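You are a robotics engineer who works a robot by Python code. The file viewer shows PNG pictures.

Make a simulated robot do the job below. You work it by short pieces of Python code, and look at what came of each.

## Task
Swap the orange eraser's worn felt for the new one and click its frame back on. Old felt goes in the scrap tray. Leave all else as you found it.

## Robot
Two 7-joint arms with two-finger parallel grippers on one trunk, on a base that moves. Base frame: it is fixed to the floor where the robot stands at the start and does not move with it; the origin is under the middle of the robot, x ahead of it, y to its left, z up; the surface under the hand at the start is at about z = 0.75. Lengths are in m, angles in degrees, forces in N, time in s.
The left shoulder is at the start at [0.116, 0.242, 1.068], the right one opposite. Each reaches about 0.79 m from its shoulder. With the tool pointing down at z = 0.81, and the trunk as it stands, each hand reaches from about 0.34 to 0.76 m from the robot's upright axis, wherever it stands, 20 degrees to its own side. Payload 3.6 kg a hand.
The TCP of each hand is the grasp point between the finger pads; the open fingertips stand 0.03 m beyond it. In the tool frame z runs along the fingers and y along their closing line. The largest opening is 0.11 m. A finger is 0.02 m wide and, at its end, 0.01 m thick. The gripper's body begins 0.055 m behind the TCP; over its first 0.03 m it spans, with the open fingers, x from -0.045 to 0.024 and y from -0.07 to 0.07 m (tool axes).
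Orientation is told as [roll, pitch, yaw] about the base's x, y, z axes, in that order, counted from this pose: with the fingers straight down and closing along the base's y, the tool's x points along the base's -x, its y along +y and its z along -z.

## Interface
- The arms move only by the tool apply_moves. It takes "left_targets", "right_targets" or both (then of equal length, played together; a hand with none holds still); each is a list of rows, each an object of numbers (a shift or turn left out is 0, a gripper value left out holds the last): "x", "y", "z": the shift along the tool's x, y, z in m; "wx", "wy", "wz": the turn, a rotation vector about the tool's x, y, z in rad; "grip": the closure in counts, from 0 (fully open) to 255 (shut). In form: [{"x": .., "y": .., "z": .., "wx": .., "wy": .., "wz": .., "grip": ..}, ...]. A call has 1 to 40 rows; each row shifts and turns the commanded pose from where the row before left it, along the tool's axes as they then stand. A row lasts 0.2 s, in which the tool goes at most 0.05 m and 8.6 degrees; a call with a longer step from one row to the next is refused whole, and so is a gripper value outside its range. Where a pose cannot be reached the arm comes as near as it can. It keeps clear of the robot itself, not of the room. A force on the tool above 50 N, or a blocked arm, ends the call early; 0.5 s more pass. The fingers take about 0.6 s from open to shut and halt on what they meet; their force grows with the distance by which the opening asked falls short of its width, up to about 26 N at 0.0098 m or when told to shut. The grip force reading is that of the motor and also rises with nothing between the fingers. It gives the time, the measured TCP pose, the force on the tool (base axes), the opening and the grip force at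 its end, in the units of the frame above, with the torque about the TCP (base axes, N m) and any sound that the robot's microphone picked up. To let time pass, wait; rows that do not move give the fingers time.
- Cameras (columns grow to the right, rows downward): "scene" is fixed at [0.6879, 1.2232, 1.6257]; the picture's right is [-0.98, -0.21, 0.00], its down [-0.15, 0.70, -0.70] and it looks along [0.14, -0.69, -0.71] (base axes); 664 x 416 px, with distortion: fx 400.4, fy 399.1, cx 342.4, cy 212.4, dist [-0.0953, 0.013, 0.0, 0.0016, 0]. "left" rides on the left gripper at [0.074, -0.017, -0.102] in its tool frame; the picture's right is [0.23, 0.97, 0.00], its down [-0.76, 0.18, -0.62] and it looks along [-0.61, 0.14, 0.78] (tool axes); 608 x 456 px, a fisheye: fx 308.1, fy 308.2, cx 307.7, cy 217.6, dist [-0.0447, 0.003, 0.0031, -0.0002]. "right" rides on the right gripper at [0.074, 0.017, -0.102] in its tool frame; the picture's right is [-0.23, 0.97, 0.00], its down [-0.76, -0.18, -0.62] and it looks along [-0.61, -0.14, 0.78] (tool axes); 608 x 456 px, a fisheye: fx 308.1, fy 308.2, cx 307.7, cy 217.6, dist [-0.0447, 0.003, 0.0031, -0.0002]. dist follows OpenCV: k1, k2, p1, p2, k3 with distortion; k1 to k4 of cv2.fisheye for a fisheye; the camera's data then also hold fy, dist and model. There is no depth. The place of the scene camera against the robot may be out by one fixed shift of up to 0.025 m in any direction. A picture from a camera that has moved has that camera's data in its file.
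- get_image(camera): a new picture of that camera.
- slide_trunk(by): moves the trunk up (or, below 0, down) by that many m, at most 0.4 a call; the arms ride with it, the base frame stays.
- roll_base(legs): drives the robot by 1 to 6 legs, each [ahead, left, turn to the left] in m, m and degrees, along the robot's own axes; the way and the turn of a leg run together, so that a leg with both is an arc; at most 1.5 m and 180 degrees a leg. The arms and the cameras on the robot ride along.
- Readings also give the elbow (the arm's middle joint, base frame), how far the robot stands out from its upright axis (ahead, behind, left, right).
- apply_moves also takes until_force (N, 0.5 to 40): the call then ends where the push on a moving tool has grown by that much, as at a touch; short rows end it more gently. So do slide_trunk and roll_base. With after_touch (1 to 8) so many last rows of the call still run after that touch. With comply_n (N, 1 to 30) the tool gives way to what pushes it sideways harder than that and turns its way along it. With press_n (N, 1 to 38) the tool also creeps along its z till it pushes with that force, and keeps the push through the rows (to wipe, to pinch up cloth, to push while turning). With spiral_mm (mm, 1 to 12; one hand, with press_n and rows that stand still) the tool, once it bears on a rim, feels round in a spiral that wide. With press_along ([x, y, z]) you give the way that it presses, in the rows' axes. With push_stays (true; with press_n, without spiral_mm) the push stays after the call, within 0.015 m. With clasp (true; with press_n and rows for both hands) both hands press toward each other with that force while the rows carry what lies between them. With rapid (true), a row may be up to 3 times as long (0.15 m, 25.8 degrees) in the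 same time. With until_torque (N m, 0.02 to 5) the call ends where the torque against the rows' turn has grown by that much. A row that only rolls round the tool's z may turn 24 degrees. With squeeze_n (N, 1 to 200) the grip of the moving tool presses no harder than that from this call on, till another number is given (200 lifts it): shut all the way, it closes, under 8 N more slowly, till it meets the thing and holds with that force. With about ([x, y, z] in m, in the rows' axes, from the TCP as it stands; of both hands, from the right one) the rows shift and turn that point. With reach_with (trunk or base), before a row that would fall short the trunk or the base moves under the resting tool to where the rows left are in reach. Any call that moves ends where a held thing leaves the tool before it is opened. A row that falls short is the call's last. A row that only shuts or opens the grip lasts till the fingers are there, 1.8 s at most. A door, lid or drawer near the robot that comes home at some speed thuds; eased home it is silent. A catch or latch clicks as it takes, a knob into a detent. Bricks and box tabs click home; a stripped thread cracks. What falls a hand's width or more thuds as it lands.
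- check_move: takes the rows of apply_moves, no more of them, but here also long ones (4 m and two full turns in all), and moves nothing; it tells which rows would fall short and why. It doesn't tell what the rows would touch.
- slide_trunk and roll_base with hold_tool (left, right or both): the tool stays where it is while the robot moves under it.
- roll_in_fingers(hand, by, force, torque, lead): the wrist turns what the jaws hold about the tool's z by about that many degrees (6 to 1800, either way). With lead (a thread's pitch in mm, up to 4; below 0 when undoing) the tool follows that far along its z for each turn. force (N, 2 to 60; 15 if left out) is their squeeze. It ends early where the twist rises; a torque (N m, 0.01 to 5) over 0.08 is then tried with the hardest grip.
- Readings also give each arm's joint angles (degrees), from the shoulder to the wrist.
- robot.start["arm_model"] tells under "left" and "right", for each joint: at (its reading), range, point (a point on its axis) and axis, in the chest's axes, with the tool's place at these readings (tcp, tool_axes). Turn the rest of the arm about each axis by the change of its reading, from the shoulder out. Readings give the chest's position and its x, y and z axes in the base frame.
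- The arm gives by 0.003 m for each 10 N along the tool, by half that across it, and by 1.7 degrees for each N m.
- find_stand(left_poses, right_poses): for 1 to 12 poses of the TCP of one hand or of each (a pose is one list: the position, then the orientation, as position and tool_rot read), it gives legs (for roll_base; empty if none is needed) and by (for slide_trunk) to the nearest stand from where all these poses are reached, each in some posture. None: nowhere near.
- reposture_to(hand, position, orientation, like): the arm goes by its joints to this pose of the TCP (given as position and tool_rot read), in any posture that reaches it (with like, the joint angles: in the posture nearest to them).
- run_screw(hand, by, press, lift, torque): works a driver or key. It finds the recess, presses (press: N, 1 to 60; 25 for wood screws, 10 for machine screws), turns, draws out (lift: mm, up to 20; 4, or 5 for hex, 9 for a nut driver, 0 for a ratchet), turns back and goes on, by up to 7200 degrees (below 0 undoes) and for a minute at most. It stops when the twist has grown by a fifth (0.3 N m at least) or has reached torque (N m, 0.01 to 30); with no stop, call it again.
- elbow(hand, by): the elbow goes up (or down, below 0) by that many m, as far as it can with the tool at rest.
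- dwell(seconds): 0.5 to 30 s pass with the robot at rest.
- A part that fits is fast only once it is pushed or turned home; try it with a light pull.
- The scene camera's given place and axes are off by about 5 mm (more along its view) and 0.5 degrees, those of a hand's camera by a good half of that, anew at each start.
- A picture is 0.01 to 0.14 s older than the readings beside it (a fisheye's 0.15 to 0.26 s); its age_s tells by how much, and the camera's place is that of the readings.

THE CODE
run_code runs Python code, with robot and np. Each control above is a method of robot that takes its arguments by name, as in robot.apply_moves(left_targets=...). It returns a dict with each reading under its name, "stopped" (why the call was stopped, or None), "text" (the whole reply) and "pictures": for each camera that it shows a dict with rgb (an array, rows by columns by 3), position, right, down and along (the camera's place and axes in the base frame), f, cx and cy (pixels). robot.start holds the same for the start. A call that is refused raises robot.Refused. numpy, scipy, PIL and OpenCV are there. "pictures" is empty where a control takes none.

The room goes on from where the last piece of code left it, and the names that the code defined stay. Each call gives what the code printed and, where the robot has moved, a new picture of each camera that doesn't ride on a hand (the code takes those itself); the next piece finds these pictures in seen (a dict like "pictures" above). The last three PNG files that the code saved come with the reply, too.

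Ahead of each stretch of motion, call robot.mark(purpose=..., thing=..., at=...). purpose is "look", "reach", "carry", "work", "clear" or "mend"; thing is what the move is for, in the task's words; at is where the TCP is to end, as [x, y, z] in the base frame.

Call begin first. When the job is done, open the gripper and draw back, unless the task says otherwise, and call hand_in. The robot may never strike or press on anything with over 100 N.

Request:
begin()

```text
The code runs in /workdir/runs/start0.
time: 0.0
left_position: [0.4424, 0.2611, 0.9096]
left_tool_rot: [0.0, 0.0, 0.1]
left_ft_force: [-0.2, 0.1, 0.5]
left_torque: [-0.03, 0.01, 0.0]
left_width: 0.1099
left_finger_force: 0.0
left_joint angles: [109.7, 62.5, -88.4, 125.6, -123.0, 114.0, -154.3]
left_elbow: [0.2848, 0.5049, 1.0814]
right_position: [0.4663, -0.111, 0.9142]
right_tool_rot: [0.0, 0.1, -0.1]
right_ft_force: [-0.8, -0.4, 0.9]
right_torque: [0.01, 0.01, -0.01]
right_width: 0.1101
right_finger_force: 0.1
right_joint angles: [109.0, 33.8, -87.1, 114.4, -122.9, 114.0, -136.8]
right_elbow: [0.3929, -0.3914, 1.089]
trunk travel left (down, up): [-0.186, 0.577]
robot x, y, heading: [-0.0001, -0.0001, -0.1]
stands out: [0.525, 0.276, 0.568, 0.451]
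chest position: [0.0959, 0.0002, 1.0725]
chest axes: [[0.9633, 0.0, -0.2683], [0.0, 1.0, -0.0001], [0.2683, 0.0001, 0.9633]]
at 0 s; pictures: scene
```

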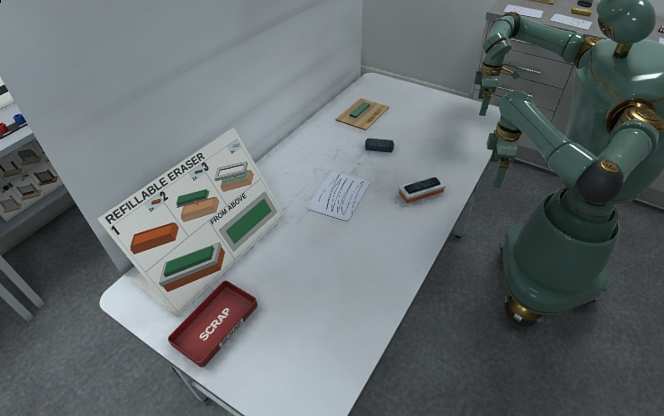

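```python
from PIL import Image
import cv2
print(robot.start.keys())
print(robot.start['arm_model'])
def save(p,name,crop=None,s=1):
    im=Image.fromarray(p['rgb'] if isinstance(p,dict) else p)
    if crop: im=im.crop(crop)
    if s!=1: im=im.resize((int(im.width*s),int(im.height*s)),Image.LANCZOS)
    im.save(name)
r=robot.get_image(camera='scene')
sc=r['pictures']['scene']
print({k:v for k,v in sc.items() if k!='rgb'})
save(sc,'a.png',(85,115,305,375),4.5)
save(sc,'b.png',(295,80,475,230),6)
L=robot.get_image(camera='left')['pictures']['left']
R=robot.get_image(camera='right')['pictures']['right']
save(np.hstack([L['rgb'],R['rgb']]),'c.png',None,1.5)
print({k:v for k,v in L.items() if k!='rgb'})
print({k:v for k,v in R.items() if k!='rgb'})
```

```text
dict_keys(['stopped', 'text', 'time', 'left_position', 'left_tool_rot', 'left_ft_force', 'left_torque', 'left_width', 'left_finger_force', 'left_joint angles', 'left_elbow', 'right_position', 'right_tool_rot', 'right_ft_force', 'right_torque', 'right_width', 'right_finger_force', 'right_joint angles', 'right_elbow', 'trunk travel left (down, up)', 'robot x, y, heading', 'stands out', 'chest position', 'chest axes', 'pictures', 'arm_model'])
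{'left': {'at': [109.68, 62.51, -88.42, 125.65, -123.0, 114.03, -154.29], 'range': [[-66.0, 170.0], [-23.0, 147.0], [-147.0, 147.0], [2.0, 144.0], [-164.0, 164.0], [-164.0, 164.0], [-172.0, 172.0]], 'point': [[0.0192, 0.1736, 0.0001], [0.0192, 0.2416, 0.0001], [0.0599, 0.3247, 0.0147], [0.1789, 0.5049, 0.0582], [0.2417, 0.4359, 0.0834], [0.3235, 0.2612, 0.1174], [0.3382, 0.2613, 0.0644]], 'axis': [[0.0, -1.0, -0.0001], [-0.3374, -0.0001, 0.9414], [-0.4345, -0.8871, -0.1558], [0.3603, -0.0127, -0.9328], [-0.4175, 0.892, -0.1734], [0.2271, 0.7803, 0.5827], [-0.2684, -0.0003, 0.9633]], 'slides': [False, False, False, False, False, False, False], 'tcp': [0.3745, 0.2613, -0.0656], 'tool_axes': [[-0.9633, -0.0007, -0.2684], [-0.0008, 1.0, 0.0001], [0.2684, 0.0003, -0.9633]]}, 'right': {'at': [109.05, 33.81, -87.14, 114.4, -122.94, 114.04, -136.83], 'range': [[-66.0, 170.0], [-23.0, 147.0], [-147.0, 147.0], [2.0, 144.0], [-164.0, 164.0], [-164.0, 164.0], [-172.0, 172.0]], 'point': [[0.0192, -0.1738, 0.0001], [0.0192, -0.2418, 0.0001], [0.0927, -0.2939, 0.0255], [0.2791, -0.3912, 0.0915], [0.3189, -0.3052, 0.1104], [0.3461, -0.1122, 0.1292], [0.3609, -0.1121, 0.0762]], 'axis': [[0.0, -1.0, -0.0001], [0.327, 0.0001, -0.945], [0.7852, -0.5565, 0.2716], [-0.3527, -0.0415, 0.9348], [0.1392, 0.9856, 0.0962], [-0.4367, 0.6317, -0.6405], [0.268, 0.0002, -0.9634]], 'slides': [False, False, False, False, False, False, False], 'tcp': [0.397, -0.1121, -0.0538], 'tool_axes': [[-0.9634, 0.0, -0.268], [0.0, 1.0, 0.0002], [0.268, 0.0002, -0.9634]]}}
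{'position': array([0.6879, 1.2232, 1.6257]), 'right': array([-0.9786, -0.2058,  0.    ]), 'down': array([-0.1466,  0.6969, -0.7021]), 'along': array([ 0.1445, -0.687 , -0.7121]), 'f': 400.4, 'cx': 342.4, 'cy': 212.4, 'fy': 399.1, 'dist': array([-0.0953,  0.013 ,  0.    ,  0.0016,  0.    ]), 'model': 'radial', 'age_s': 0.074}
{'position': array([0.3688, 0.2442, 1.0114]), 'right': array([-2.275e-01,  9.738e-01, -6.000e-04]), 'down': array([0.7621, 0.1784, 0.6225]), 'along': array([ 0.6062,  0.1412, -0.7826]), 'f': 308.1, 'cx': 307.7, 'cy': 217.6, 'fy': 308.2, 'dist': array([-0.0447,  0.003 ,  0.0031, -0.0002]), 'model': 'fisheye', 'age_s': 0.218}
{'position': array([ 0.3925, -0.0949,  1.0165]), 'right': array([ 2.267e-01,  9.739e-01, -3.000e-04]), 'down': array([ 0.7618, -0.177 ,  0.6231]), 'along': array([ 0.6069, -0.1415, -0.7821]), 'f': 308.1, 'cx': 307.7, 'cy': 217.6, 'fy': 308.2, 'dist': array([-0.0447,  0.003 ,  0.0031, -0.0002]), 'model': 'fisheye', 'age_s': 0.198}
at 0 s; pictures: a.png, b.png, c.png
```

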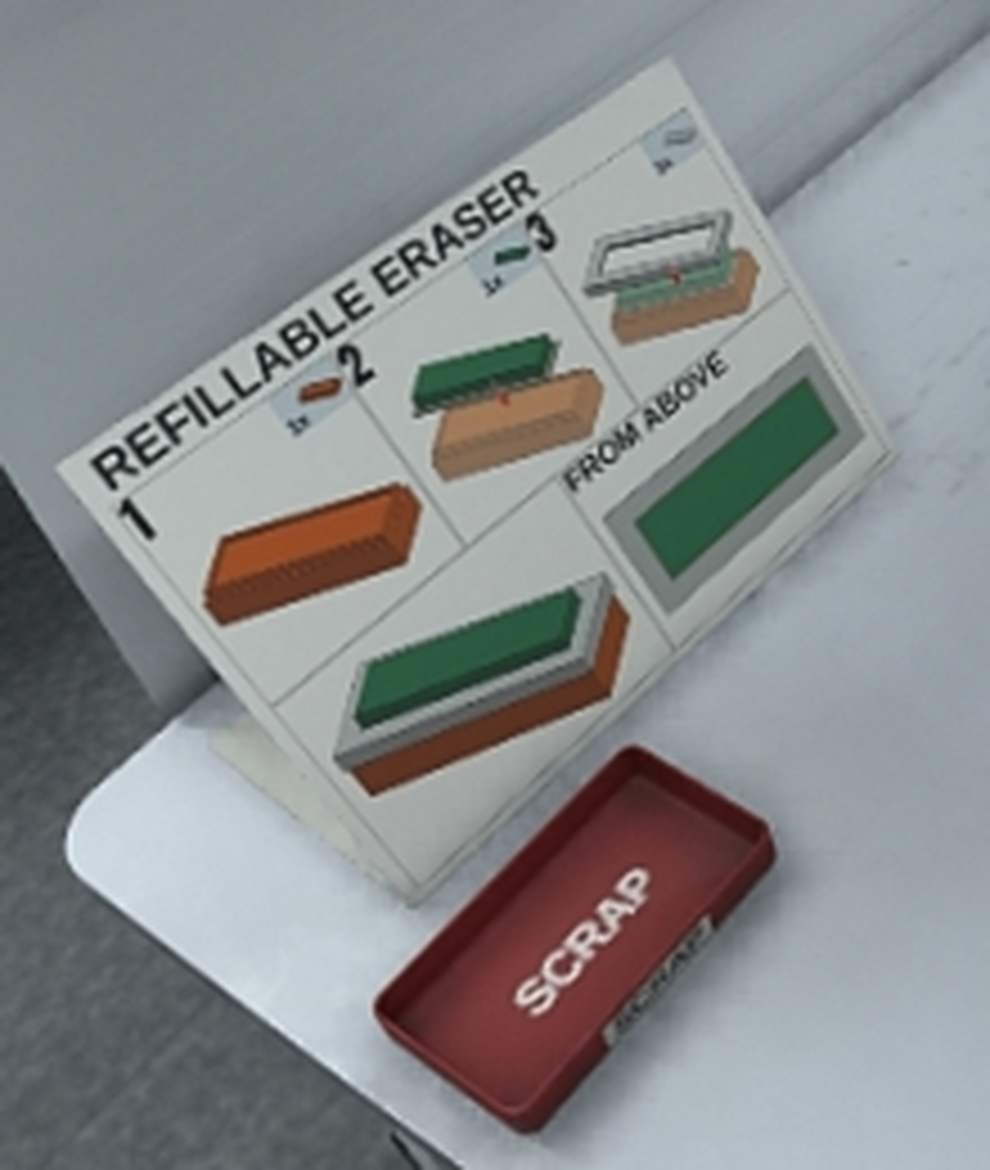

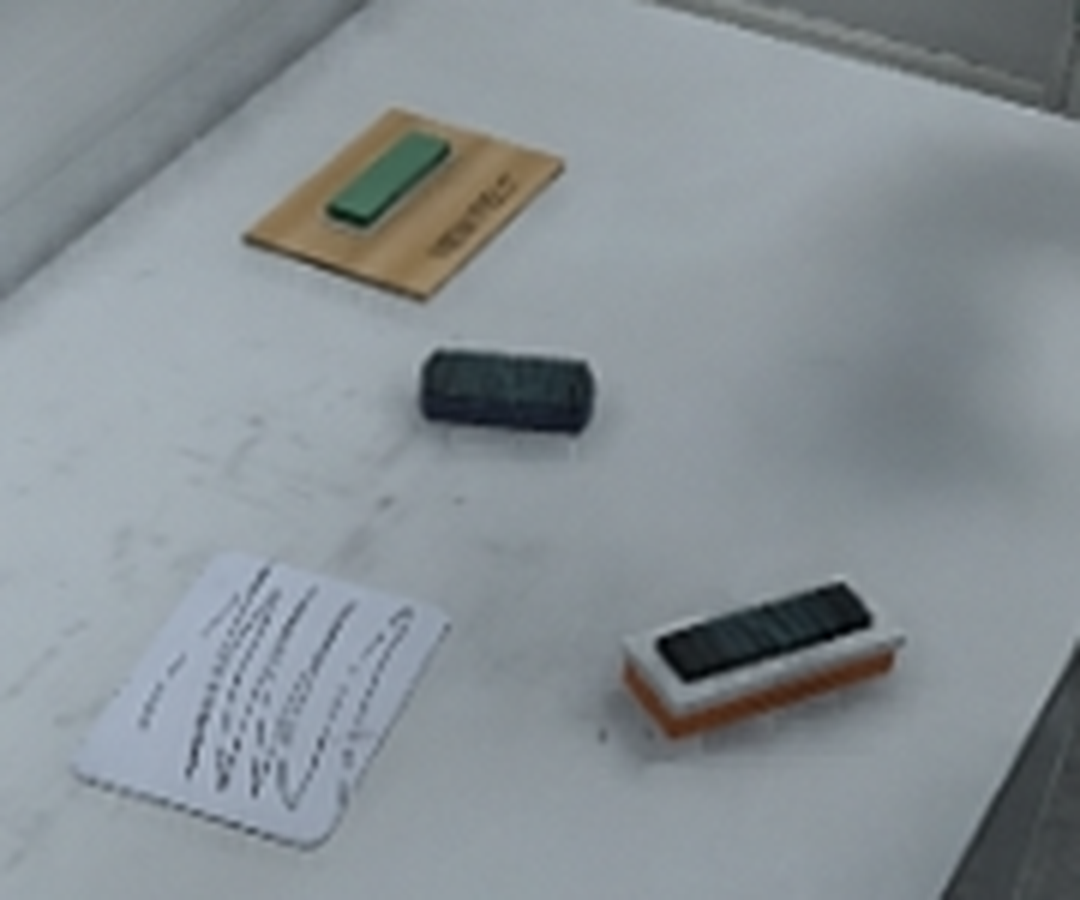

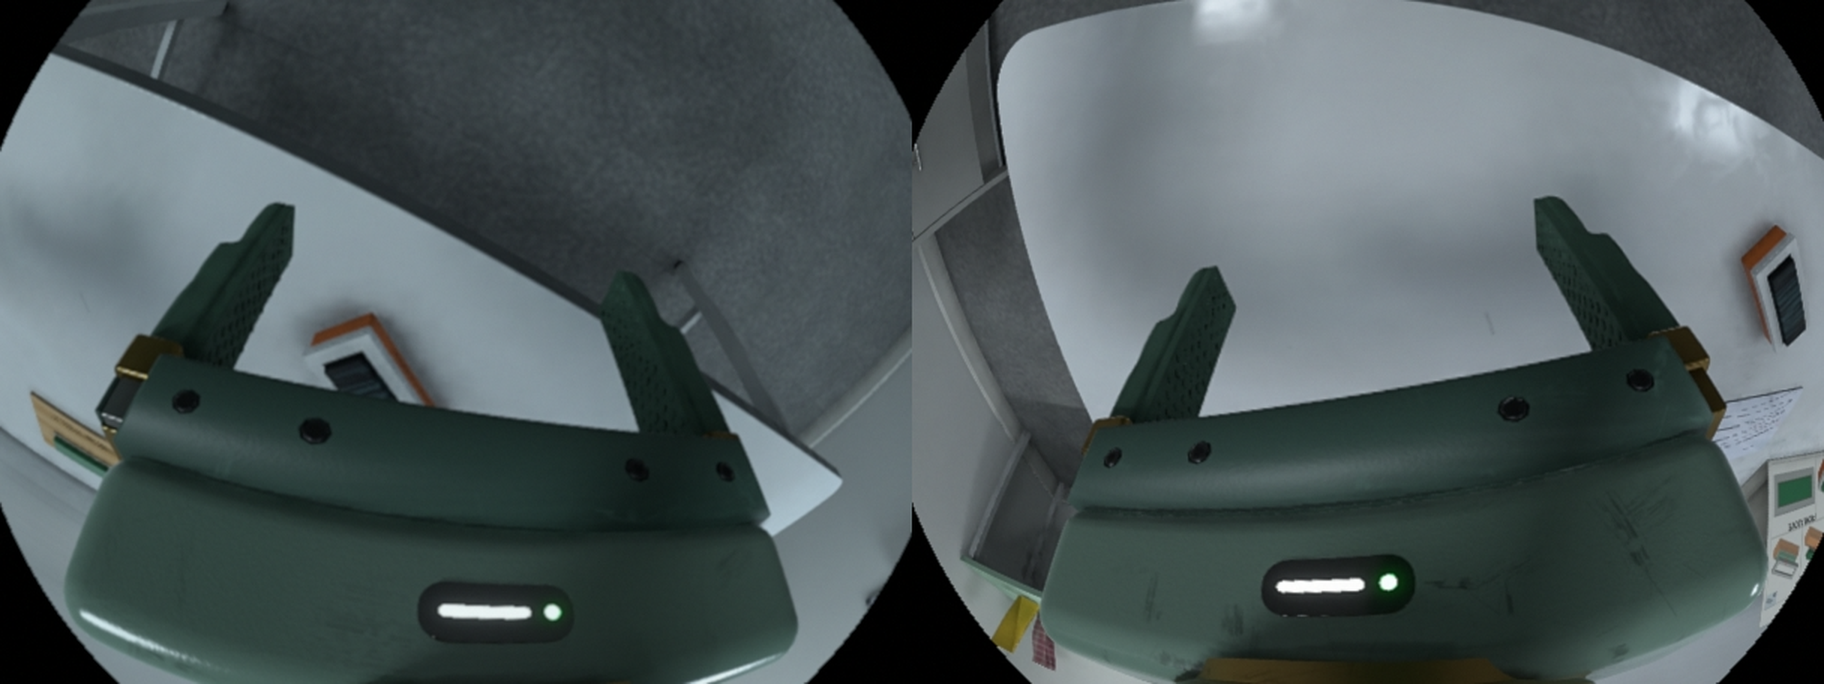

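```python
from scipy.spatial.transform import Rotation as Rot
from scipy.optimize import least_squares
np.set_printoptions(precision=4,suppress=True)
def Kof(p): return np.array([[p['f'],0,p['cx']],[0,p.get('fy',p['f']),p['cy']],[0,0,1.]])
def Rof(p): return np.array([p['right'],p['down'],p['along']]).T
def ray(p,uv):
    uv=np.array(uv,float).reshape(-1,1,2)
    if p.get('model')=='fisheye': n=cv2.fisheye.undistortPoints(uv,Kof(p),np.array(p['dist'],float))
    else: n=cv2.undistortPoints(uv,Kof(p),np.array(p['dist'],float))
    n=n.reshape(-1,2); d=np.c_[n,np.ones(len(n))]@Rof(p).T
    return d/np.linalg.norm(d,axis=1)[:,None]
def onz(p,uv,z):
    d=ray(p,uv); t=(z-p['position'][2])/d[:,2]
    return p['position']+d*t[:,None]
def proj(p,X):
    X=np.array(X,float).reshape(-1,3); c=(X-p['position'])@Rof(p)
    if p.get('model')=='fisheye':
        r=np.hypot(c[:,0],c[:,1]); th=np.arctan2(r,c[:,2]); k=p['dist']
        td=th*(1+k[0]*th**2+k[1]*th**4+k[2]*th**6+k[3]*th**8)
        s=td/np.maximum(r,1e-9)
        return np.c_[p['f']*c[:,0]*s+p['cx'],p['fy']*c[:,1]*s+p['cy']]
    x=c[:,0]/c[:,2];y=c[:,1]/c[:,2];k1,k2,p1,p2,k3=p['dist'];r2=x*x+y*y
    f=1+k1*r2+k2*r2**2+k3*r2**3
    xd=x*f+2*p1*x*y+p2*(r2+2*x*x); yd=y*f+p1*(r2+2*y*y)+2*p2*x*y
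    return np.c_[p['f']*xd+p['cx'],p['fy']*yd+p['cy']]
def tri(ps,uvs):
    A=np.zeros((3,3));b=np.zeros(3)
    for p,uv in zip(ps,uvs):
        d=ray(p,uv)[0];M=np.eye(3)-np.outer(d,d);A+=M;b+=M@p['position']
    X=np.linalg.solve(A,b)
    return X,[proj(p,X)[0]-np.array(uv) for p,uv in zip(ps,uvs)]
def ortho(p,c,z,half=0.1,res=0.00025,yaw=0,halfy=None):
    # top view; image right = direction yaw, image up = yaw+90
    halfy=halfy or half
    u=np.arange(-half,half,res);v=np.arange(halfy,-halfy,-res)
    U,V=np.meshgrid(u,v);a=np.radians(yaw)
    X=np.c_[(c[0]+U*np.cos(a)-V*np.sin(a)).ravel(),(c[1]+U*np.sin(a)+V*np.cos(a)).ravel(),np.full(U.size,z)]
    q=proj(p,X).astype(np.float32)
    return cv2.remap(p['rgb'],q[:,0].reshape(U.shape),q[:,1].reshape(U.shape),cv2.INTER_CUBIC)
def avg(cam,n=6):
    ps=[robot.get_image(camera=cam)['pictures'][cam] for i in range(n)]
    p=dict(ps[-1]);p['rgb']=np.mean([q['rgb'].astype(float) for q in ps],0).round().astype(np.uint8);return p
sc=avg('scene',8);L0=avg('left');R0=avg('right');sc0=sc
b=lambda x,y:(295+x/6-.5,80+y/6-.5)
a=lambda x,y:(85+x/4.5-.5,115+y/4.5-.5)
print('felt top',onz(sc,[b(657,640),b(688,672),b(872,614),b(843,582)],0.79))
print('body bottom',onz(sc,[b(625,682),b(672,740),b(892,667)],0.75))
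print('new felt',onz(sc,[b(328,205),b(363,215),b(450,141),b(415,131)],0.768))
print('board',onz(sc,[b(243,238),b(425,297),b(565,162),b(397,108)],0.755))
print('dark eraser',onz(sc,[b(508,385)],0.77))
print('paper',onz(sc,[b(72,772),b(322,850),b(452,618),b(228,550)],0.75))
print('tray',onz(sc,[a(372,1005),a(530,1115),a(775,830),a(632,742)],0.775))
print('card',onz(sc,[a(415,905),a(897,455),a(210,745)],0.75))
print('table',onz(sc,[(350,414),(420,295),(490,160),(365,72),(100,300),(480,103)],0.75))
save(ortho(sc,(0.7,0.2),0.75,0.75,0.0015),'a.png')
save(R0,'b.png',(520,130,608,250),8)
save(L0,'c.png',(180,190,310,290),8)
```

```text
felt top [[0.6921 0.2635 0.79  ]
 [0.6739 0.2851 0.79  ]
 [0.5818 0.2186 0.79  ]
 [0.5982 0.1953 0.79  ]]
body bottom [[0.7058 0.2553 0.75  ]
 [0.6767 0.2952 0.75  ]
 [0.5644 0.2129 0.75  ]]
new felt [[ 0.9504 -0.1556  0.768 ]
 [ 0.9252 -0.1481  0.768 ]
 [ 0.8838 -0.2556  0.768 ]
 [ 0.9099 -0.264   0.768 ]]
board [[ 1.0017 -0.1242  0.755 ]
 [ 0.8714 -0.0797  0.755 ]
 [ 0.8039 -0.2667  0.755 ]
 [ 0.9314 -0.3161  0.755 ]]
dark eraser [[0.8034 0.0263 0.77  ]]
paper [[0.9786 0.3832 0.75  ]
 [0.841  0.4111 0.75  ]
 [0.8053 0.2228 0.75  ]
 [0.9397 0.1907 0.75  ]]
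tray [[1.1758 0.8897 0.775 ]
 [1.0689 0.9255 0.775 ]
 [1.0062 0.7418 0.775 ]
 [1.1078 0.7039 0.775 ]]
card [[1.1959 0.8187 0.75  ]
 [1.0379 0.4287 0.75  ]
 [1.3722 0.7484 0.75  ]]
table [[ 0.7286  0.9545  0.75  ]
 [ 0.6094  0.6296  0.75  ]
 [ 0.4028  0.0107  0.75  ]
 [ 0.9551 -0.5711  0.75  ]
 [ 1.4205  0.825   0.75  ]
 [ 0.4223 -0.394   0.75  ]]
at 0 s; pictures: a.png, b.png, c.png
```

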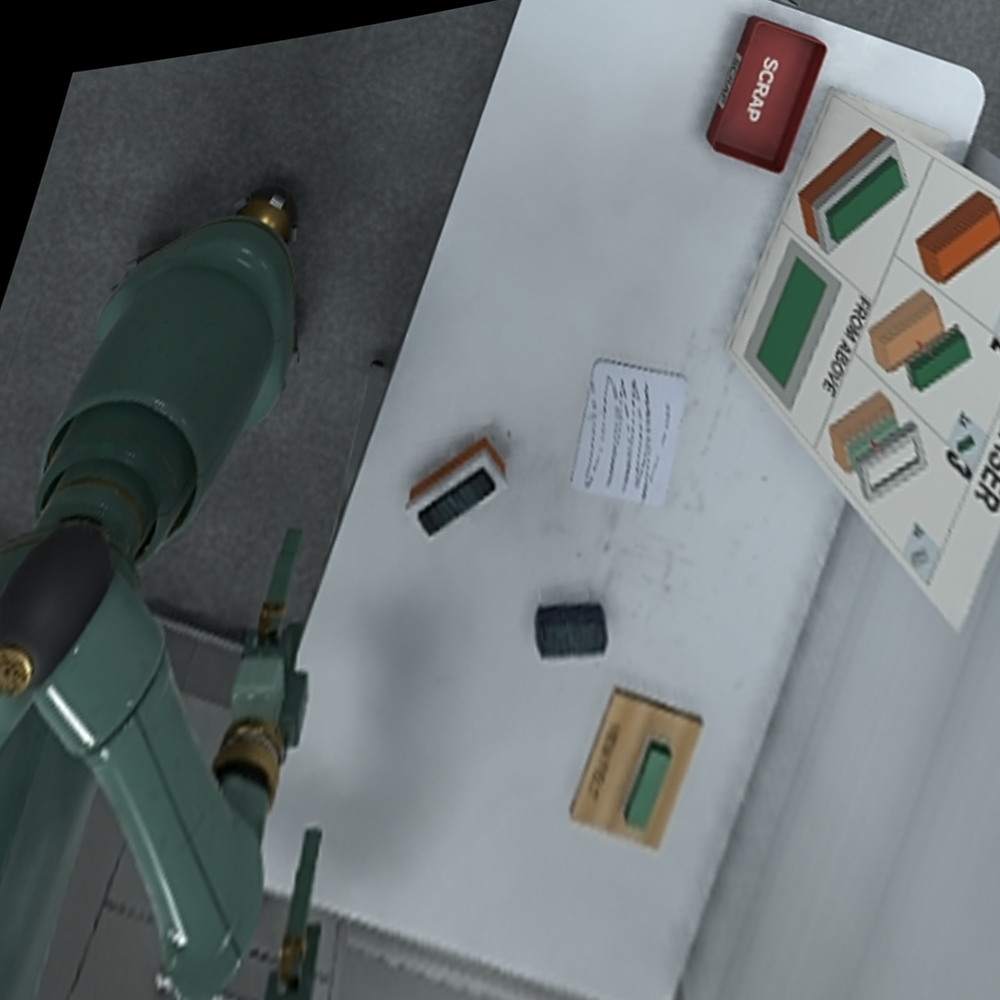

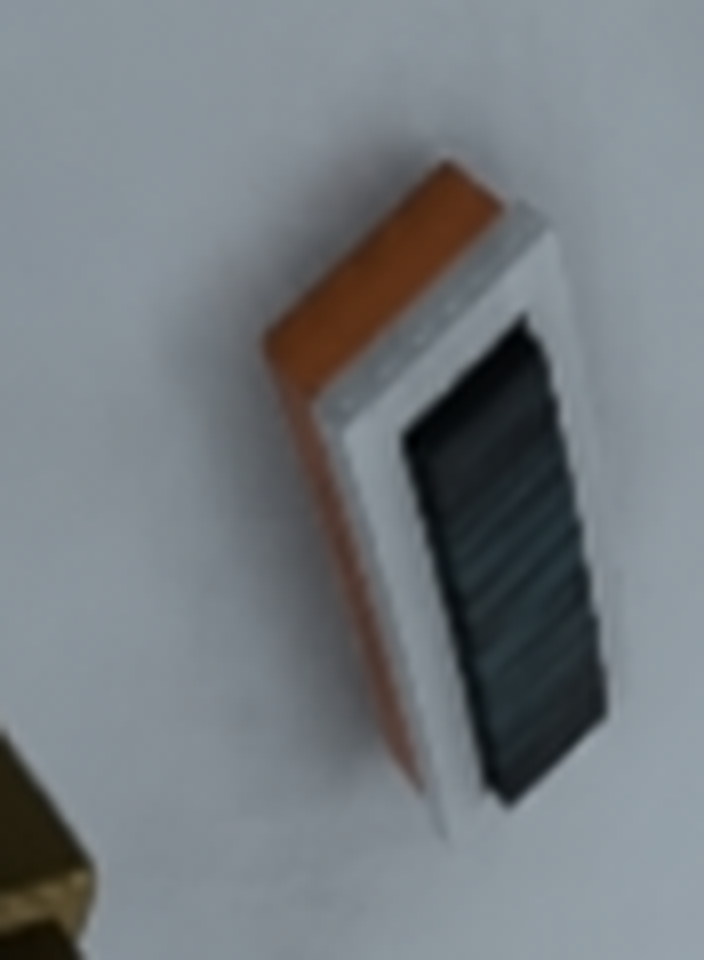

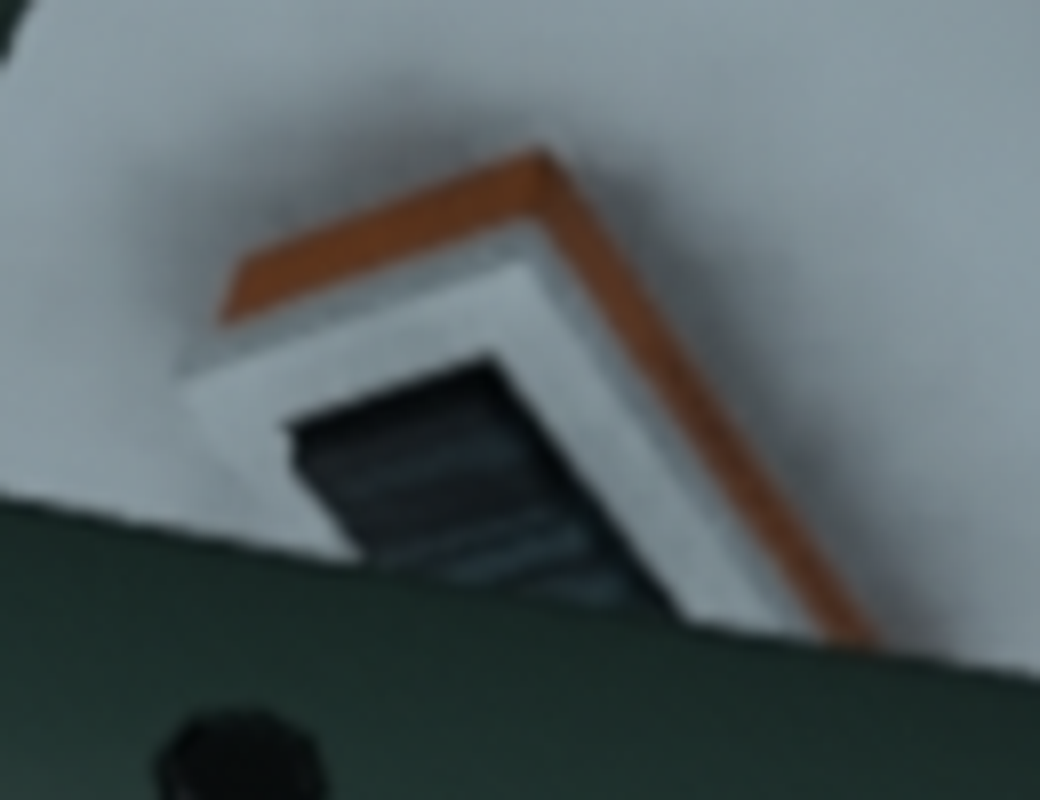

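```python
rr=lambda x,y:(520+x/8-.5,130+y/8-.5)
ll=lambda x,y:(180+x/8-.5,190+y/8-.5)
for n,u,v in [('body bot NL',ll(545,146),rr(450,158)),('body bot NR',ll(242,259),rr(262,343)),('frame top NL',ll(524,260),rr(553,230)),('frame top NR',ll(183,386),rr(343,435)),('frame bot NL',ll(533,213),rr(524,198)),('frame bot NR',ll(185,340),rr(312,403)),('felt base NL',ll(492,352),rr(526,314)),('felt base NR',ll(282,427),rr(402,436))]:
    print(n,*tri([L0,R0],[u,v]))
print('felt FL',*tri([sc,R0],[b(688,672),rr(609,712)]))
print('felt FR',*tri([sc,R0],[b(657,640),rr(508,809)]))
print('leg',onz(sc,[(458,236)],0.0),onz(L0,[(680/1.5,265/1.5)],0))
print('wheel',onz(sc,[(522,312)],0.06))
save(sc,'a.png',(440,0,664,340),3.5)
save(sc,'b.png',(120,160,290,300),7)
print(robot.find_stand(right_poses=[[0.917,-0.206,0.79,0,0,70]]))
print(robot.find_stand(left_poses=[[0.917,-0.206,0.79,0,0,-110]]))
print(robot.find_stand(left_poses=[[0.917,-0.206,0.79,0,0,70]]))
print(robot.find_stand(left_poses=[[1.09,0.815,0.80,0,0,70]]))
print(robot.find_stand(left_poses=[[0.636,0.24,0.80,0,0,36]],right_poses=[[0.636,0.24,0.80,0,0,36]]))
```

```text
body bot NL [0.57   0.2255 0.75  ] [array([ 0.222 , -2.0407]), array([0.4069, 1.6607])]
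body bot NR [0.6007 0.184  0.7496] [array([ 0.168 , -1.5987]), array([0.3391, 1.4071])]
frame top NL [0.5678 0.2267 0.777 ] [array([ 0.1955, -1.8048]), array([0.3533, 1.4401])]
frame top NR [0.6009 0.1823 0.7764] [array([ 0.1948, -1.9141]), array([0.4139, 1.6572])]
frame bot NL [0.5667 0.2265 0.7688] [array([ 0.202 , -1.8517]), array([0.3627, 1.4849])]
frame bot NR [0.5997 0.1806 0.7688] [array([ 0.1959, -1.9176]), array([0.4148, 1.6689])]
felt base NL [0.5831 0.2241 0.7777] [array([ 0.2101, -2.0269]), array([0.4123, 1.6347])]
felt base NR [0.6026 0.1968 0.7782] [array([ 0.2258, -2.2778]), array([0.4935, 1.9214])]
felt FL [0.6723 0.2829 0.7867] [array([0.4305, 0.3823]), array([-0.3104,  1.1874])]
felt FR [0.691  0.2599 0.7858] [array([0.291 , 0.2886]), array([-0.2345,  0.8773])]
leg [[ 0.3672 -0.2977  0.    ]] [[0.8038 0.9648 0.    ]]
wheel [[0.087  0.1638 0.06  ]]
{'stopped': None, 'text': 'legs: [[0.3, 0.075, 0.0], [0.0, 0.0, 15.0]]\nby: 0.0', 'legs': [[0.3, 0.075, 0.0], [0.0, 0.0, 15.0]], 'by': 0.0, 'pictures': {}}
{'stopped': None, 'text': 'legs: [[0.375, -0.6, 0.0]]\nby: 0.0', 'legs': [[0.375, -0.6, 0.0]], 'by': 0.0, 'pictures': {}}
{'stopped': None, 'text': 'legs: [[0.375, -0.6, 0.0]]\nby: 0.0', 'legs': [[0.375, -0.6, 0.0]], 'by': 0.0, 'pictures': {}}
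{'stopped': None, 'text': 'legs: [[0.45, 0.525, 0.0], [0.0, 0.0, -15.0]]\nby: 0.0', 'legs': [[0.45, 0.525, 0.0], [0.0, 0.0, -15.0]], 'by': 0.0, 'pictures': {}}
{'stopped': None, 'text': 'legs: [[0.15, 0.15, 0.0]]\nby: -0.1', 'legs': [[0.15, 0.15, 0.0]], 'by': -0.1, 'pictures': {}}
at 0 s; pictures: scene, a.png, b.png
```

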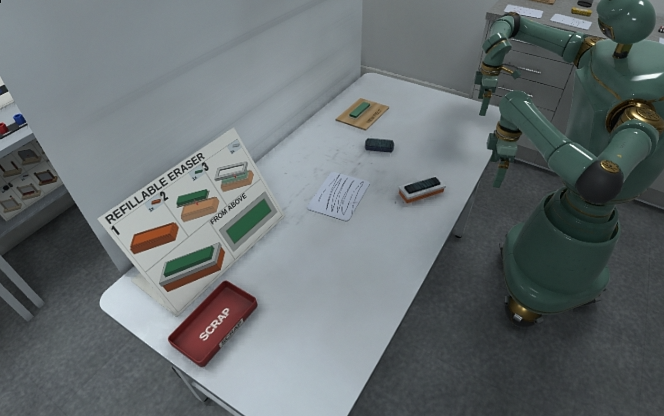

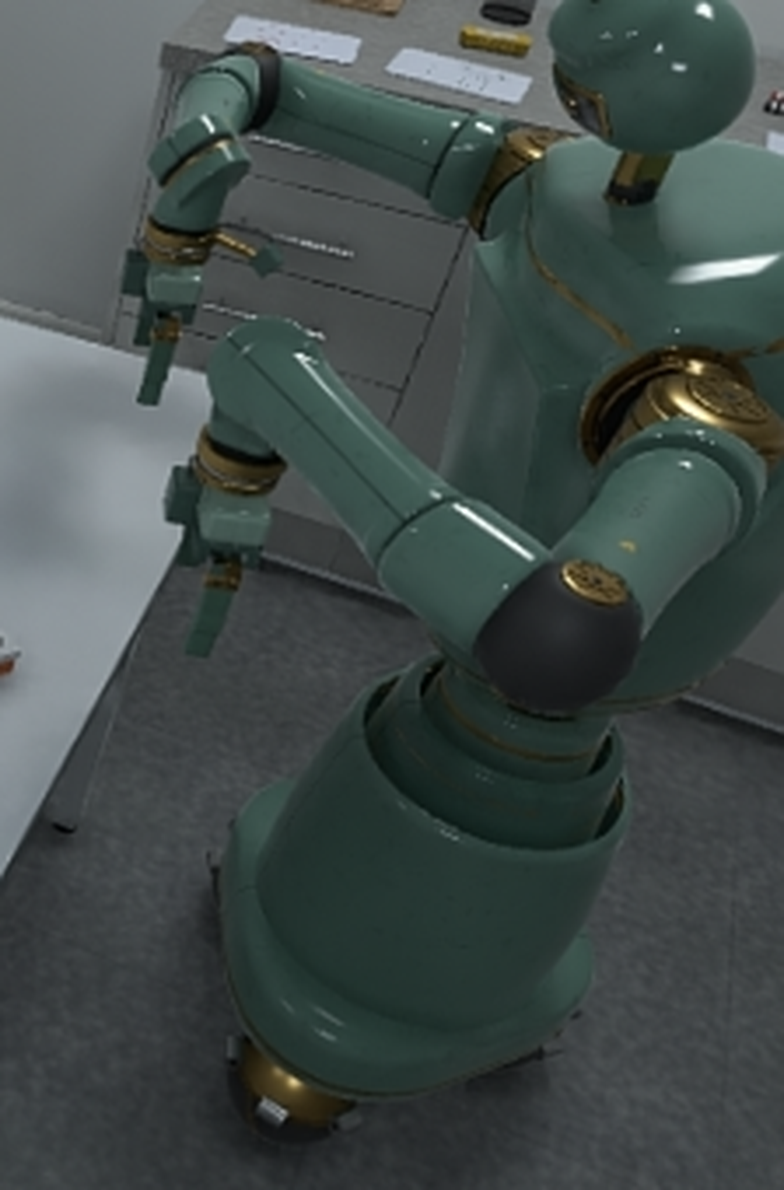

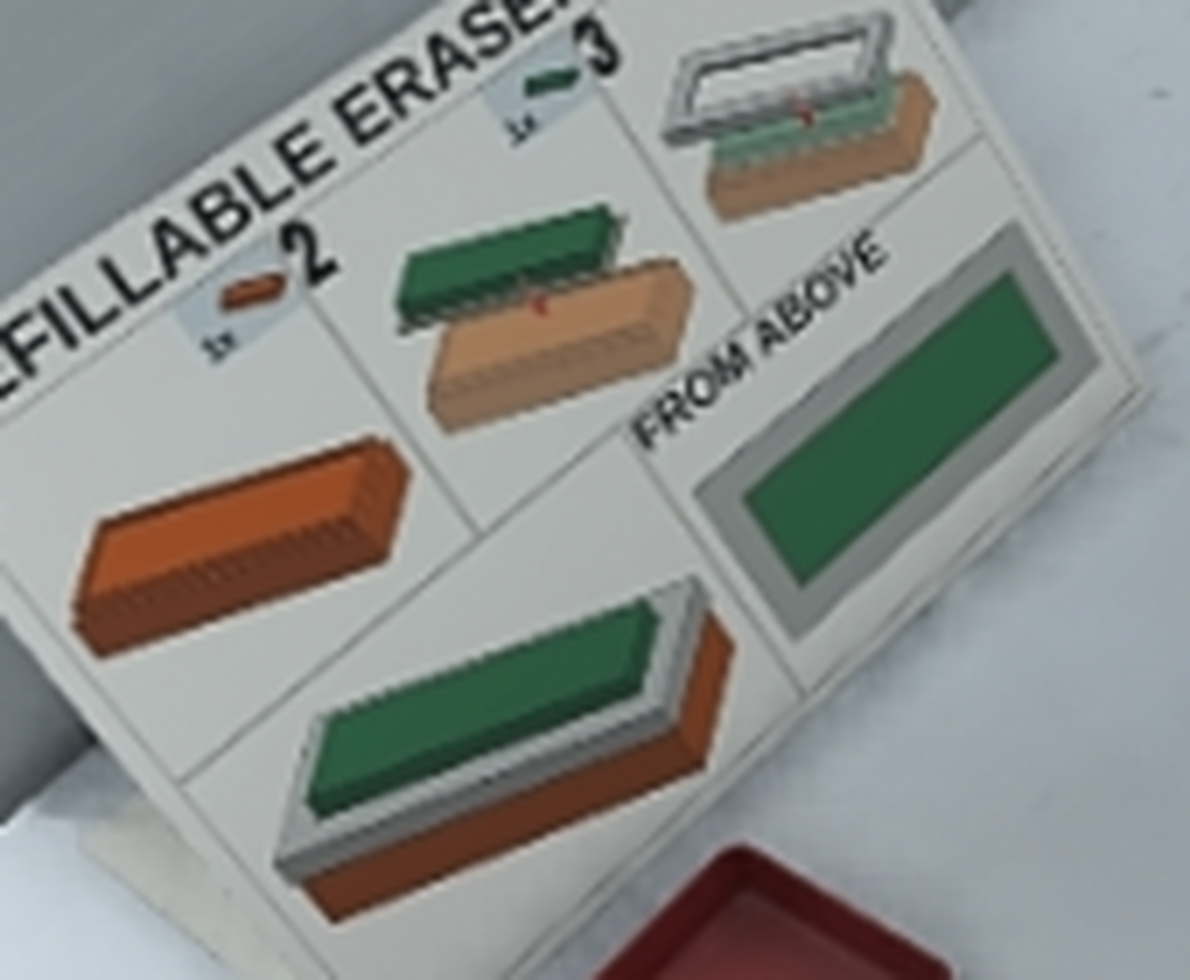

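```python
from scipy.spatial.transform import Slerp
from scipy.interpolate import PchipInterpolator, CubicSpline
RB=np.diag([-1.,1,-1])
def RM(rpy): return Rot.from_euler('xyz',rpy,degrees=True).as_matrix()@RB
def RPY(R): return Rot.from_matrix(R@RB.T).as_euler('xyz',degrees=True)
last=dict(robot.start)
def upd(r,show=True):
    for k,v in r.items():
        if k!='pictures': last[k]=v
    if show: print(r['text'])
    return r
def cur(h): return np.r_[last[h+'_position'],last[h+'_tool_rot']].astype(float)
def torows(P,grips=None):
    rows=[]
    for i in range(1,len(P)):
        Ra,Rb=RM(P[i-1][3:]),RM(P[i][3:])
        d=Ra.T@(np.array(P[i][:3])-np.array(P[i-1][:3]));w=Rot.from_matrix(Ra.T@Rb).as_rotvec()
        row=dict(zip(['x','y','z','wx','wy','wz'],[float(v) for v in np.r_[d,w]]))
        if grips is not None and grips[i-1] is not None: row['grip']=float(grips[i-1])
        rows.append(row)
    return rows
def path(W,n=None,step=0.035,ang=8.0,ramp=0.2):
    W=np.array(W,float)
    seg=[max(np.linalg.norm(W[i+1,:3]-W[i,:3])/step,np.linalg.norm(W[i+1,3:]-W[i,3:])/ang,1e-3) for i in range(len(W)-1)]
    t=np.r_[0,np.cumsum(seg)];f=PchipInterpolator(t/t[-1],W)
    def samp(n):
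        x=(np.arange(n)+.5)/n;v=np.minimum(1,np.minimum(x,1-x)/ramp+0.15);s=np.r_[0,np.cumsum(v)];return f(s/s[-1])
    if n: return samp(n)
    for n in range(2,80):
        P=samp(n);rw=torows(P)
        if all(np.linalg.norm([q['x'],q['y'],q['z']])<=step and np.degrees(np.linalg.norm([q['wx'],q['wy'],q['wz']]))<=ang for q in rw): return P
def G(w): return float(np.clip(255*(1-w/0.11),0,255))
AM=robot.start['arm_model']
def fk(h,q):
    m=AM[h];R=np.eye(3);t=np.zeros(3);pts=[]
    for i in range(7):
        pts.append(R@np.array(m['point'][i])+t)
        Ri=Rot.from_rotvec(np.array(m['axis'][i])*np.radians(q[i]-m['at'][i])).as_matrix();p=np.array(m['point'][i])
        t=R@(p-Ri@p)+t;R=R@Ri
    return R@np.array(m['tcp'])+t,R@np.array(m['tool_axes']).T,np.array(pts)
CH0=(np.array(robot.start['chest position']),np.array(robot.start['chest axes']).T)
def ik(h,pose,stand=(0,0,0),q0=None,ch=None):
    ch=ch or CH0
    Rz=Rot.from_euler('z',stand[2],degrees=True).as_matrix();cp=Rz@ch[0]+[stand[0],stand[1],0];cR=Rz@ch[1]
    p=cR.T@(np.array(pose[:3])-cp);R=cR.T@RM(pose[3:]);m=AM[h];rg=np.array(m['range']);q0=np.array(m['at'] if q0 is None else q0,float)
    def f(q):
        a,B,_=fk(h,q);return np.r_[(a-p)*1000,np.degrees(Rot.from_matrix(B.T@R).as_rotvec())*3,(q-q0)*0.003]
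    s=least_squares(f,np.clip(q0,rg[:,0]+3.1,rg[:,1]-3.1),bounds=(rg[:,0]+3,rg[:,1]-3))
    return s.x.round(0),np.linalg.norm(s.fun[:6]).round(1),(cR@fk(h,s.x)[2][3]+cp).round(3)
# eraser pose
nb=(np.array([0.5831,0.2241])+[0.6026,0.1968])/2; fb=(np.array([0.6723,0.2829])+[0.691,0.2599])/2
E=(nb+fb)/2; EY=np.degrees(np.arctan2(*(fb-nb)[::-1]));print(E,EY,np.linalg.norm(fb-nb))
def uv(y): return np.array([np.cos(np.radians(y)),np.sin(np.radians(y)),0]),np.array([-np.sin(np.radians(y)),np.cos(np.radians(y)),0])
U,V=uv(EY);E3=np.r_[E,0]
print(RM([0,-50,EY]))
PL=path([cur('left'),[*E,0.86,0,0,EY+180],[*E,0.799,0,0,EY+180]],ang=8.5,ramp=.1);print(len(PL))
print(robot.check_move(left_targets=torows(PL))['text'])
print(ik('left',PL[-1],q0=[109,50,-88,90,-123,114,60]))
for t in (55,50,45,40,35):
    z=RM([0,-t,EY])[:,2]
    for uu in (-0.025,0.0):
        tip=E3+U*uu+[0,0,0.786+0.008*(uu<0)];tcp=tip-0.03*z
        PR=path([cur('right'),[*(tcp-0.05*z),0,-t,EY],[*tcp,0,-t,EY]])
        print(t,uu,ik('right',PR[-1]),robot.check_move(right_targets=torows(PR))['text'])
```

```text
[0.6372 0.2409] 34.46468641655856 0.10770488614728672
[[-0.53   -0.5659  0.6316]
 [-0.3638  0.8245  0.4335]
 [-0.766   0.     -0.6428]]
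55
Traceback (most recent call last):
  File "code4", line 58, in <module>
    print(robot.check_move(left_targets=torows(PL))['text'])
          ~~~~~~~~~~~~~~~~^^^^^^^^^^^^^^^^^^^^^^^^^
Refused: the rows must be a list of 1 to 40 entries
at 0 s; pictures: none, as the robot has not moved
```

```python
def path(W,n=None,step=0.035,ang=8.2,ramp=0.2):
    W=np.array(W,float)
    seg=[max(np.linalg.norm(W[i+1,:3]-W[i,:3])/step,np.linalg.norm(W[i+1,3:]-W[i,3:])/ang,1e-3)**0.5 for i in range(len(W)-1)]
    t=np.r_[0,np.cumsum(seg)];f=PchipInterpolator(t/t[-1],W)
    tt=np.linspace(0,1,600);D=np.diff(f(tt),axis=0)
    S=np.r_[0,np.cumsum(((np.linalg.norm(D[:,:3],axis=1)/step)**4+(np.linalg.norm(D[:,3:],axis=1)/ang)**4)**.25+1e-9)]
    def prof(n):
        x=(np.arange(n)+.5)/n;v=np.minimum(1,np.minimum(x,1-x)/ramp+0.15);return v/v.sum()
    if not n:
        n=2
        while prof(n).max()*S[-1]>1: n+=1
    return f(np.interp(np.r_[0,np.cumsum(prof(n))]*S[-1],S,tt))
PL=path([cur('left'),[*E,0.86,0,0,EY+180],[*E,0.799,0,0,EY+180]],ramp=.12);print(len(PL))
print(robot.check_move(left_targets=torows(PL))['text'])
print(ik('left',PL[-1],q0=[109,50,-88,90,-123,114,60]))
for t in (55,50,45,40,35):
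    z=RM([0,-t,EY])[:,2]
    for uu in (-0.025,0.0):
        tip=E3+U*uu+[0,0,0.786+0.008*(uu<0)];tcp=tip-0.03*z
        PR=path([cur('right'),[*(tcp-0.05*z),0,-t,EY],[*tcp,0,-t,EY]])
        print(t,uu,ik('right',PR[-1]),robot.check_move(right_targets=torows(PR))['text'])
```

```text
32
every row is in reach
(array([  98.,   33.,  -92.,   69., -124.,   99.,   40.]), np.float64(0.0), array([0.39 , 0.386, 1.029]))
55 -0.025 (array([ 102.,  -15., -116.,   68., -161.,   50., -104.]), np.float64(0.0), array([ 0.407, -0.134,  1.035])) every row is in reach
55 0.0 (array([  94.,  -18., -107.,   57., -161.,   48., -117.]), np.float64(0.0), array([ 0.396, -0.121,  1.   ])) every row is in reach
50 -0.025 (array([  92.,  -13.,  -99.,   65., -161.,   58., -128.]), np.float64(0.0), array([ 0.402, -0.142,  0.994])) every row is in reach
50 0.0 (array([  89.,  -18.,  -96.,   53., -158.,   53., -134.]), np.float64(0.0), array([ 0.389, -0.117,  0.983])) every row is in reach
45 -0.025 (array([  92.,  -15.,  -96.,   61., -155.,   61., -138.]), np.float64(0.0), array([ 0.399, -0.133,  0.995])) every row is in reach
45 0.0 (array([  88.,  -20.,  -90.,   49., -155.,   57., -146.]), np.float64(1.6), array([ 0.384, -0.107,  0.981])) every row is in reach
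40 -0.025 (array([  93.,  -17.,  -95.,   56., -147.,   63., -145.]), np.float64(0.0), array([ 0.396, -0.12 ,  1.004])) every row is in reach
40 0.0 (array([  90.,  -20.,  -90.,   48., -148.,   59., -151.]), np.float64(9.7), array([ 0.387, -0.107,  0.989])) every row is in reach
35 -0.025 (array([  92.,  -20.,  -90.,   50., -145.,   68., -155.]), np.float64(1.4), array([ 0.39 , -0.107,  1.002])) every row is in reach
35 0.0 (array([  91.,  -20.,  -90.,   47., -143.,   61., -155.]), np.float64(18.5), array([ 0.389, -0.107,  0.996])) right hand would fall short: row 14, 15 (row 14: joint 2 at its end (1 is at the shoulder); short by 0.011 m and 0.0 degrees; the last pose is in reach with the trunk moved by -0.1 m; with reach_with the robot looks for a place from which the rows are in reach)
at 0 s; pictures: scene
```

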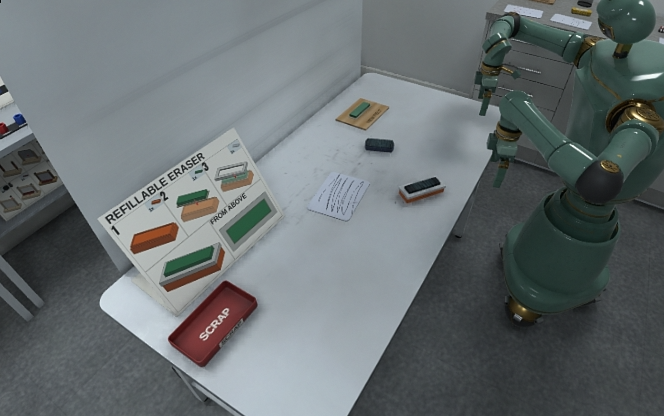

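```python
ND=np.array([0.945,-0.326]);NL=np.array([0.326,0.945])
def st(d,l,h): return (*((0.377+d)*ND+l*NL),h)
zH=RM([0,-55,EY])[:,2];Hp=[*(E3-0.025*U+[0,0,0.794]-0.03*zH),0,-55,EY]
Fp=[*E,0.799,0,0,EY+180]
for s in [st(-0.36,0.2,10),st(-0.36,0.25,15),st(-0.36,0.3,10),st(-0.36,0.35,10),st(-0.36,0.43,0),st(-0.33,0.3,15),st(-0.3,0.2,20),st(-0.25,0.25,11)]:
    print(np.round(s,3))
    print('  F',ik('left',Fp,s,q0=[109,50,-88,100,-123,114,60]))
    print('  H',ik('right',Hp,s))
    print('  V',ik('right',[*E,0.806,0,0,EY],s))
    print('  V25',ik('right',[*E,0.806,0,-25,EY],s))
print('new felt')
for s in [st(-0.25,0.25,11),st(-0.28,0.25,20),st(-0.28,0.2,25),st(-0.3,0.2,30)]:
    print(np.round(s,3),ik('right',[0.917,-0.206,0.79,0,0,-110],s,q0=[100,30,-88,60,-123,100,-100]))
    print('   place',ik('right',[*E,0.806,0,0,EY-180],s,q0=[109,34,-88,114,-123,114,0]))
    print('   F',ik('left',Fp,s,q0=[109,50,-88,100,-123,114,60]))
print('tray')
for s in [st(-0.3,0.95,11),st(-0.3,0.95,20),st(-0.3,0.9,25),st(-0.28,0.85,25)]:
    print(np.round(s,3),ik('right',[1.085,0.805,0.80,0,0,-110],s,q0=[100,30,-88,60,-123,100,-60]))
    print('    tilt',ik('right',[1.08,0.79,0.79,0,-40,70],s,q0=[100,30,-88,60,-140,70,-140]))
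```

```text
[ 0.081  0.183 10.   ]
  F (array([  97.,    0.,  -92.,   68., -129.,  102.,   60.]), np.float64(0.0), array([0.46 , 0.468, 1.019]))
  H (array([ 125.,   21., -132.,  123., -161.,   59.,  -90.]), np.float64(46.5), array([ 0.536, -0.075,  1.148]))
  V (array([ 100.,   15.,  -95.,   82., -125.,   99., -167.]), np.float64(0.0), array([ 0.548, -0.032,  1.035]))
  V25 (array([  96.,   25.,  -94.,  104., -146.,   83., -144.]), np.float64(0.0), array([ 0.54 , -0.09 ,  1.014]))
[ 0.098  0.231 15.   ]
  F (array([  96.,  -15.,  -93.,   55., -129.,  102.,   59.]), np.float64(0.0), array([0.454, 0.462, 1.019]))
  H (array([  26.,   50.,  -31.,  134., -161.,   64., -169.]), np.float64(50.6), array([ 0.392, -0.177,  0.863]))
  V (array([ 100.,   32.,  -96.,  100., -127.,   99., -161.]), np.float64(0.0), array([ 0.576, -0.039,  1.037]))
  V25 (array([  95.,   42.,  -95.,  119., -150.,   84., -141.]), np.float64(0.0), array([ 0.557, -0.091,  1.018]))
[ 0.114  0.278 10.   ]
  F (array([  96.,  -13.,  -92.,   61., -130.,  103.,   67.]), np.float64(0.0), array([0.49 , 0.489, 1.016]))
  H (array([  25.,   52.,  -31.,  136., -161.,   62., -169.]), np.float64(41.0), array([ 0.366, -0.163,  0.87 ]))
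  V (array([ 100.,   33.,  -96.,  104., -127.,   99., -163.]), np.float64(0.0), array([ 0.565, -0.036,  1.039]))
  V25 (array([  94.,   44.,  -95.,  122., -149.,   83., -144.]), np.float64(0.0), array([ 0.539, -0.09 ,  1.017]))
[ 0.13   0.325 10.   ]
  F (array([  94.,  -20.,  -90.,   57., -135.,  105.,   69.]), np.float64(3.5), array([0.497, 0.499, 1.009]))
  H (array([   8.,   56.,  -17.,  141., -161.,   57., -169.]), np.float64(29.8), array([ 0.332, -0.143,  0.885]))
  V (array([ 100.,   42.,  -97.,  112., -128.,   98., -164.]), np.float64(0.0), array([ 0.563, -0.035,  1.041]))
  V25 (array([  94.,   53.,  -95.,  129., -149.,   81., -146.]), np.float64(0.0), array([ 0.526, -0.087,  1.021]))
[0.156 0.401 0.   ]
  F (array([  95.,  -18.,  -92.,   60., -133.,  104.,   80.]), np.float64(0.0), array([0.552, 0.517, 1.012]))
  H (array([  13.,   60.,  -24.,  141., -161.,   53., -169.]), np.float64(10.2), array([ 0.289, -0.106,  0.902]))
  V (array([ 105.,   40., -103.,  113., -123.,   93., -169.]), np.float64(0.0), array([ 0.528, -0.019,  1.06 ]))
  V25 (array([  94.,   53.,  -95.,  128., -144.,   76., -155.]), np.float64(0.0), array([ 0.475, -0.074,  1.022]))
[ 0.142  0.268 15.   ]
  F (array([  95.,  -17.,  -93.,   64., -131.,  104.,   69.]), np.float64(0.0), array([0.497, 0.492, 1.015]))
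  H (array([   7.,   53.,  -18.,  141., -161.,   57., -169.]), np.float64(50.8), array([ 0.376, -0.171,  0.87 ]))
  V (array([  99.,   40.,  -96.,  115., -129.,   99., -155.]), np.float64(0.0), array([ 0.608, -0.044,  1.037]))
  V25 (array([  94.,   50.,  -97.,  131., -155.,   87., -137.]), np.float64(0.0), array([ 0.583, -0.091,  1.018]))
[ 0.138  0.164 20.   ]
  F (array([  96.,   -6.,  -93.,   73., -130.,  103.,   62.]), np.float64(0.0), array([0.469, 0.475, 1.017]))
  H (array([ 139.,   -4., -144.,  137., -161.,   78.,  -55.]), np.float64(54.6), array([0.57 , 0.103, 1.22 ]))
  V (array([  99.,   29.,  -95.,  105., -129.,  101., -150.]), np.float64(0.0), array([ 0.639, -0.046,  1.031]))
  V25 (array([  95.,   36.,  -97.,  123., -156.,   92., -130.]), np.float64(0.0), array([ 0.631, -0.085,  1.016]))
[ 0.202  0.195 11.   ]
  F (array([  94.,    7.,  -92.,   99., -136.,  107.,   82.]), np.float64(0.0), array([0.567, 0.521, 1.003]))
  H (array([ 144.,  -20., -139.,  141., -161.,   79.,  -43.]), np.float64(51.2), array([0.57 , 0.147, 1.229]))
  V (array([  98.,   21.,  -96.,  111., -131.,  102., -144.]), np.float64(0.0), array([ 0.67 , -0.045,  1.027]))
  V25 (array([  96.,   26.,  -99.,  128., -160.,   97., -127.]), np.float64(0.0), array([ 0.663, -0.077,  1.012]))
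new felt
[ 0.202  0.195 11.   ] (array([  95.,   44.,  -86.,   31., -120.,   98., -102.]), np.float64(0.0), array([ 0.633, -0.167,  1.024]))
   place (array([  93.,   21.,  -90.,  111., -138.,  110.,   31.]), np.float64(0.0), array([ 0.665, -0.047,  1.001]))
   F (array([  94.,    7.,  -92.,   99., -136.,  107.,   82.]), np.float64(0.0), array([0.567, 0.521, 1.003]))
[ 0.173  0.205 20.   ] (array([  94.,   47.,  -85.,   11., -118.,   98., -116.]), np.float64(0.2), array([ 0.651, -0.099,  1.022]))
   place (array([  92.,   37.,  -88.,  118., -137.,  108.,   32.]), np.float64(0.0), array([ 0.664, -0.047,  1.006]))
   F (array([  95.,   -9.,  -93.,   78., -132.,  105.,   70.]), np.float64(0.0), array([0.505, 0.497, 1.012]))
[ 0.157  0.157 25.   ] (array([  92.,   59.,  -85.,   32., -117.,   97., -102.]), np.float64(0.0), array([ 0.634, -0.164,  1.026]))
   place (array([  92.,   36.,  -88.,  113., -137.,  108.,   33.]), np.float64(0.0), array([ 0.668, -0.047,  1.007]))
   F (array([  96.,  -11.,  -94.,   72., -130.,  103.,   61.]), np.float64(0.0), array([0.464, 0.471, 1.017]))
[ 0.138  0.164 30.   ] (array([  92.,   56.,  -89.,   11., -110.,   96., -115.]), np.float64(2.4), array([ 0.647, -0.101,  1.022]))
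   place (array([  92.,   46.,  -87.,  116., -135.,  106.,   32.]), np.float64(0.0), array([ 0.661, -0.047,  1.013]))
   F (array([  93.,  -20.,  -90.,   60., -135.,  104.,   52.]), np.float64(8.4), array([0.423, 0.453, 1.006]))
tray
[ 0.382  0.873 11.   ] (array([  98.,   20.,  -90.,   50., -124.,  100.,  -60.]), np.float64(0.0), array([0.851, 0.638, 1.026]))
    tilt (array([ 121.,   36., -144.,   90.,  -98.,    3., -169.]), np.float64(43.8), array([0.828, 0.541, 1.115]))
[ 0.382  0.873 20.   ] (array([  97.,   39.,  -89.,   67., -125.,  100.,  -52.]), np.float64(0.0), array([0.874, 0.61 , 1.028]))
    tilt (array([ 123.,   54., -144.,   97., -107.,    8., -169.]), np.float64(39.9), array([0.84 , 0.526, 1.106]))
[ 0.366  0.825 25.   ] (array([  97.,   39.,  -89.,   64., -125.,  100.,  -51.]), np.float64(0.0), array([0.879, 0.605, 1.027]))
    tilt (array([ 123.,   54., -144.,   96., -105.,    9., -169.]), np.float64(35.7), array([0.85 , 0.515, 1.105]))
[ 0.369  0.772 25.   ] (array([  97.,   31.,  -89.,   57., -125.,  100.,  -49.]), np.float64(0.0), array([0.885, 0.599, 1.026]))
    tilt (array([ 123.,   46., -144.,   92.,  -98.,    8., -169.]), np.float64(27.6), array([0.87 , 0.505, 1.112]))
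at 0 s; pictures: none, as the robot has not moved
```

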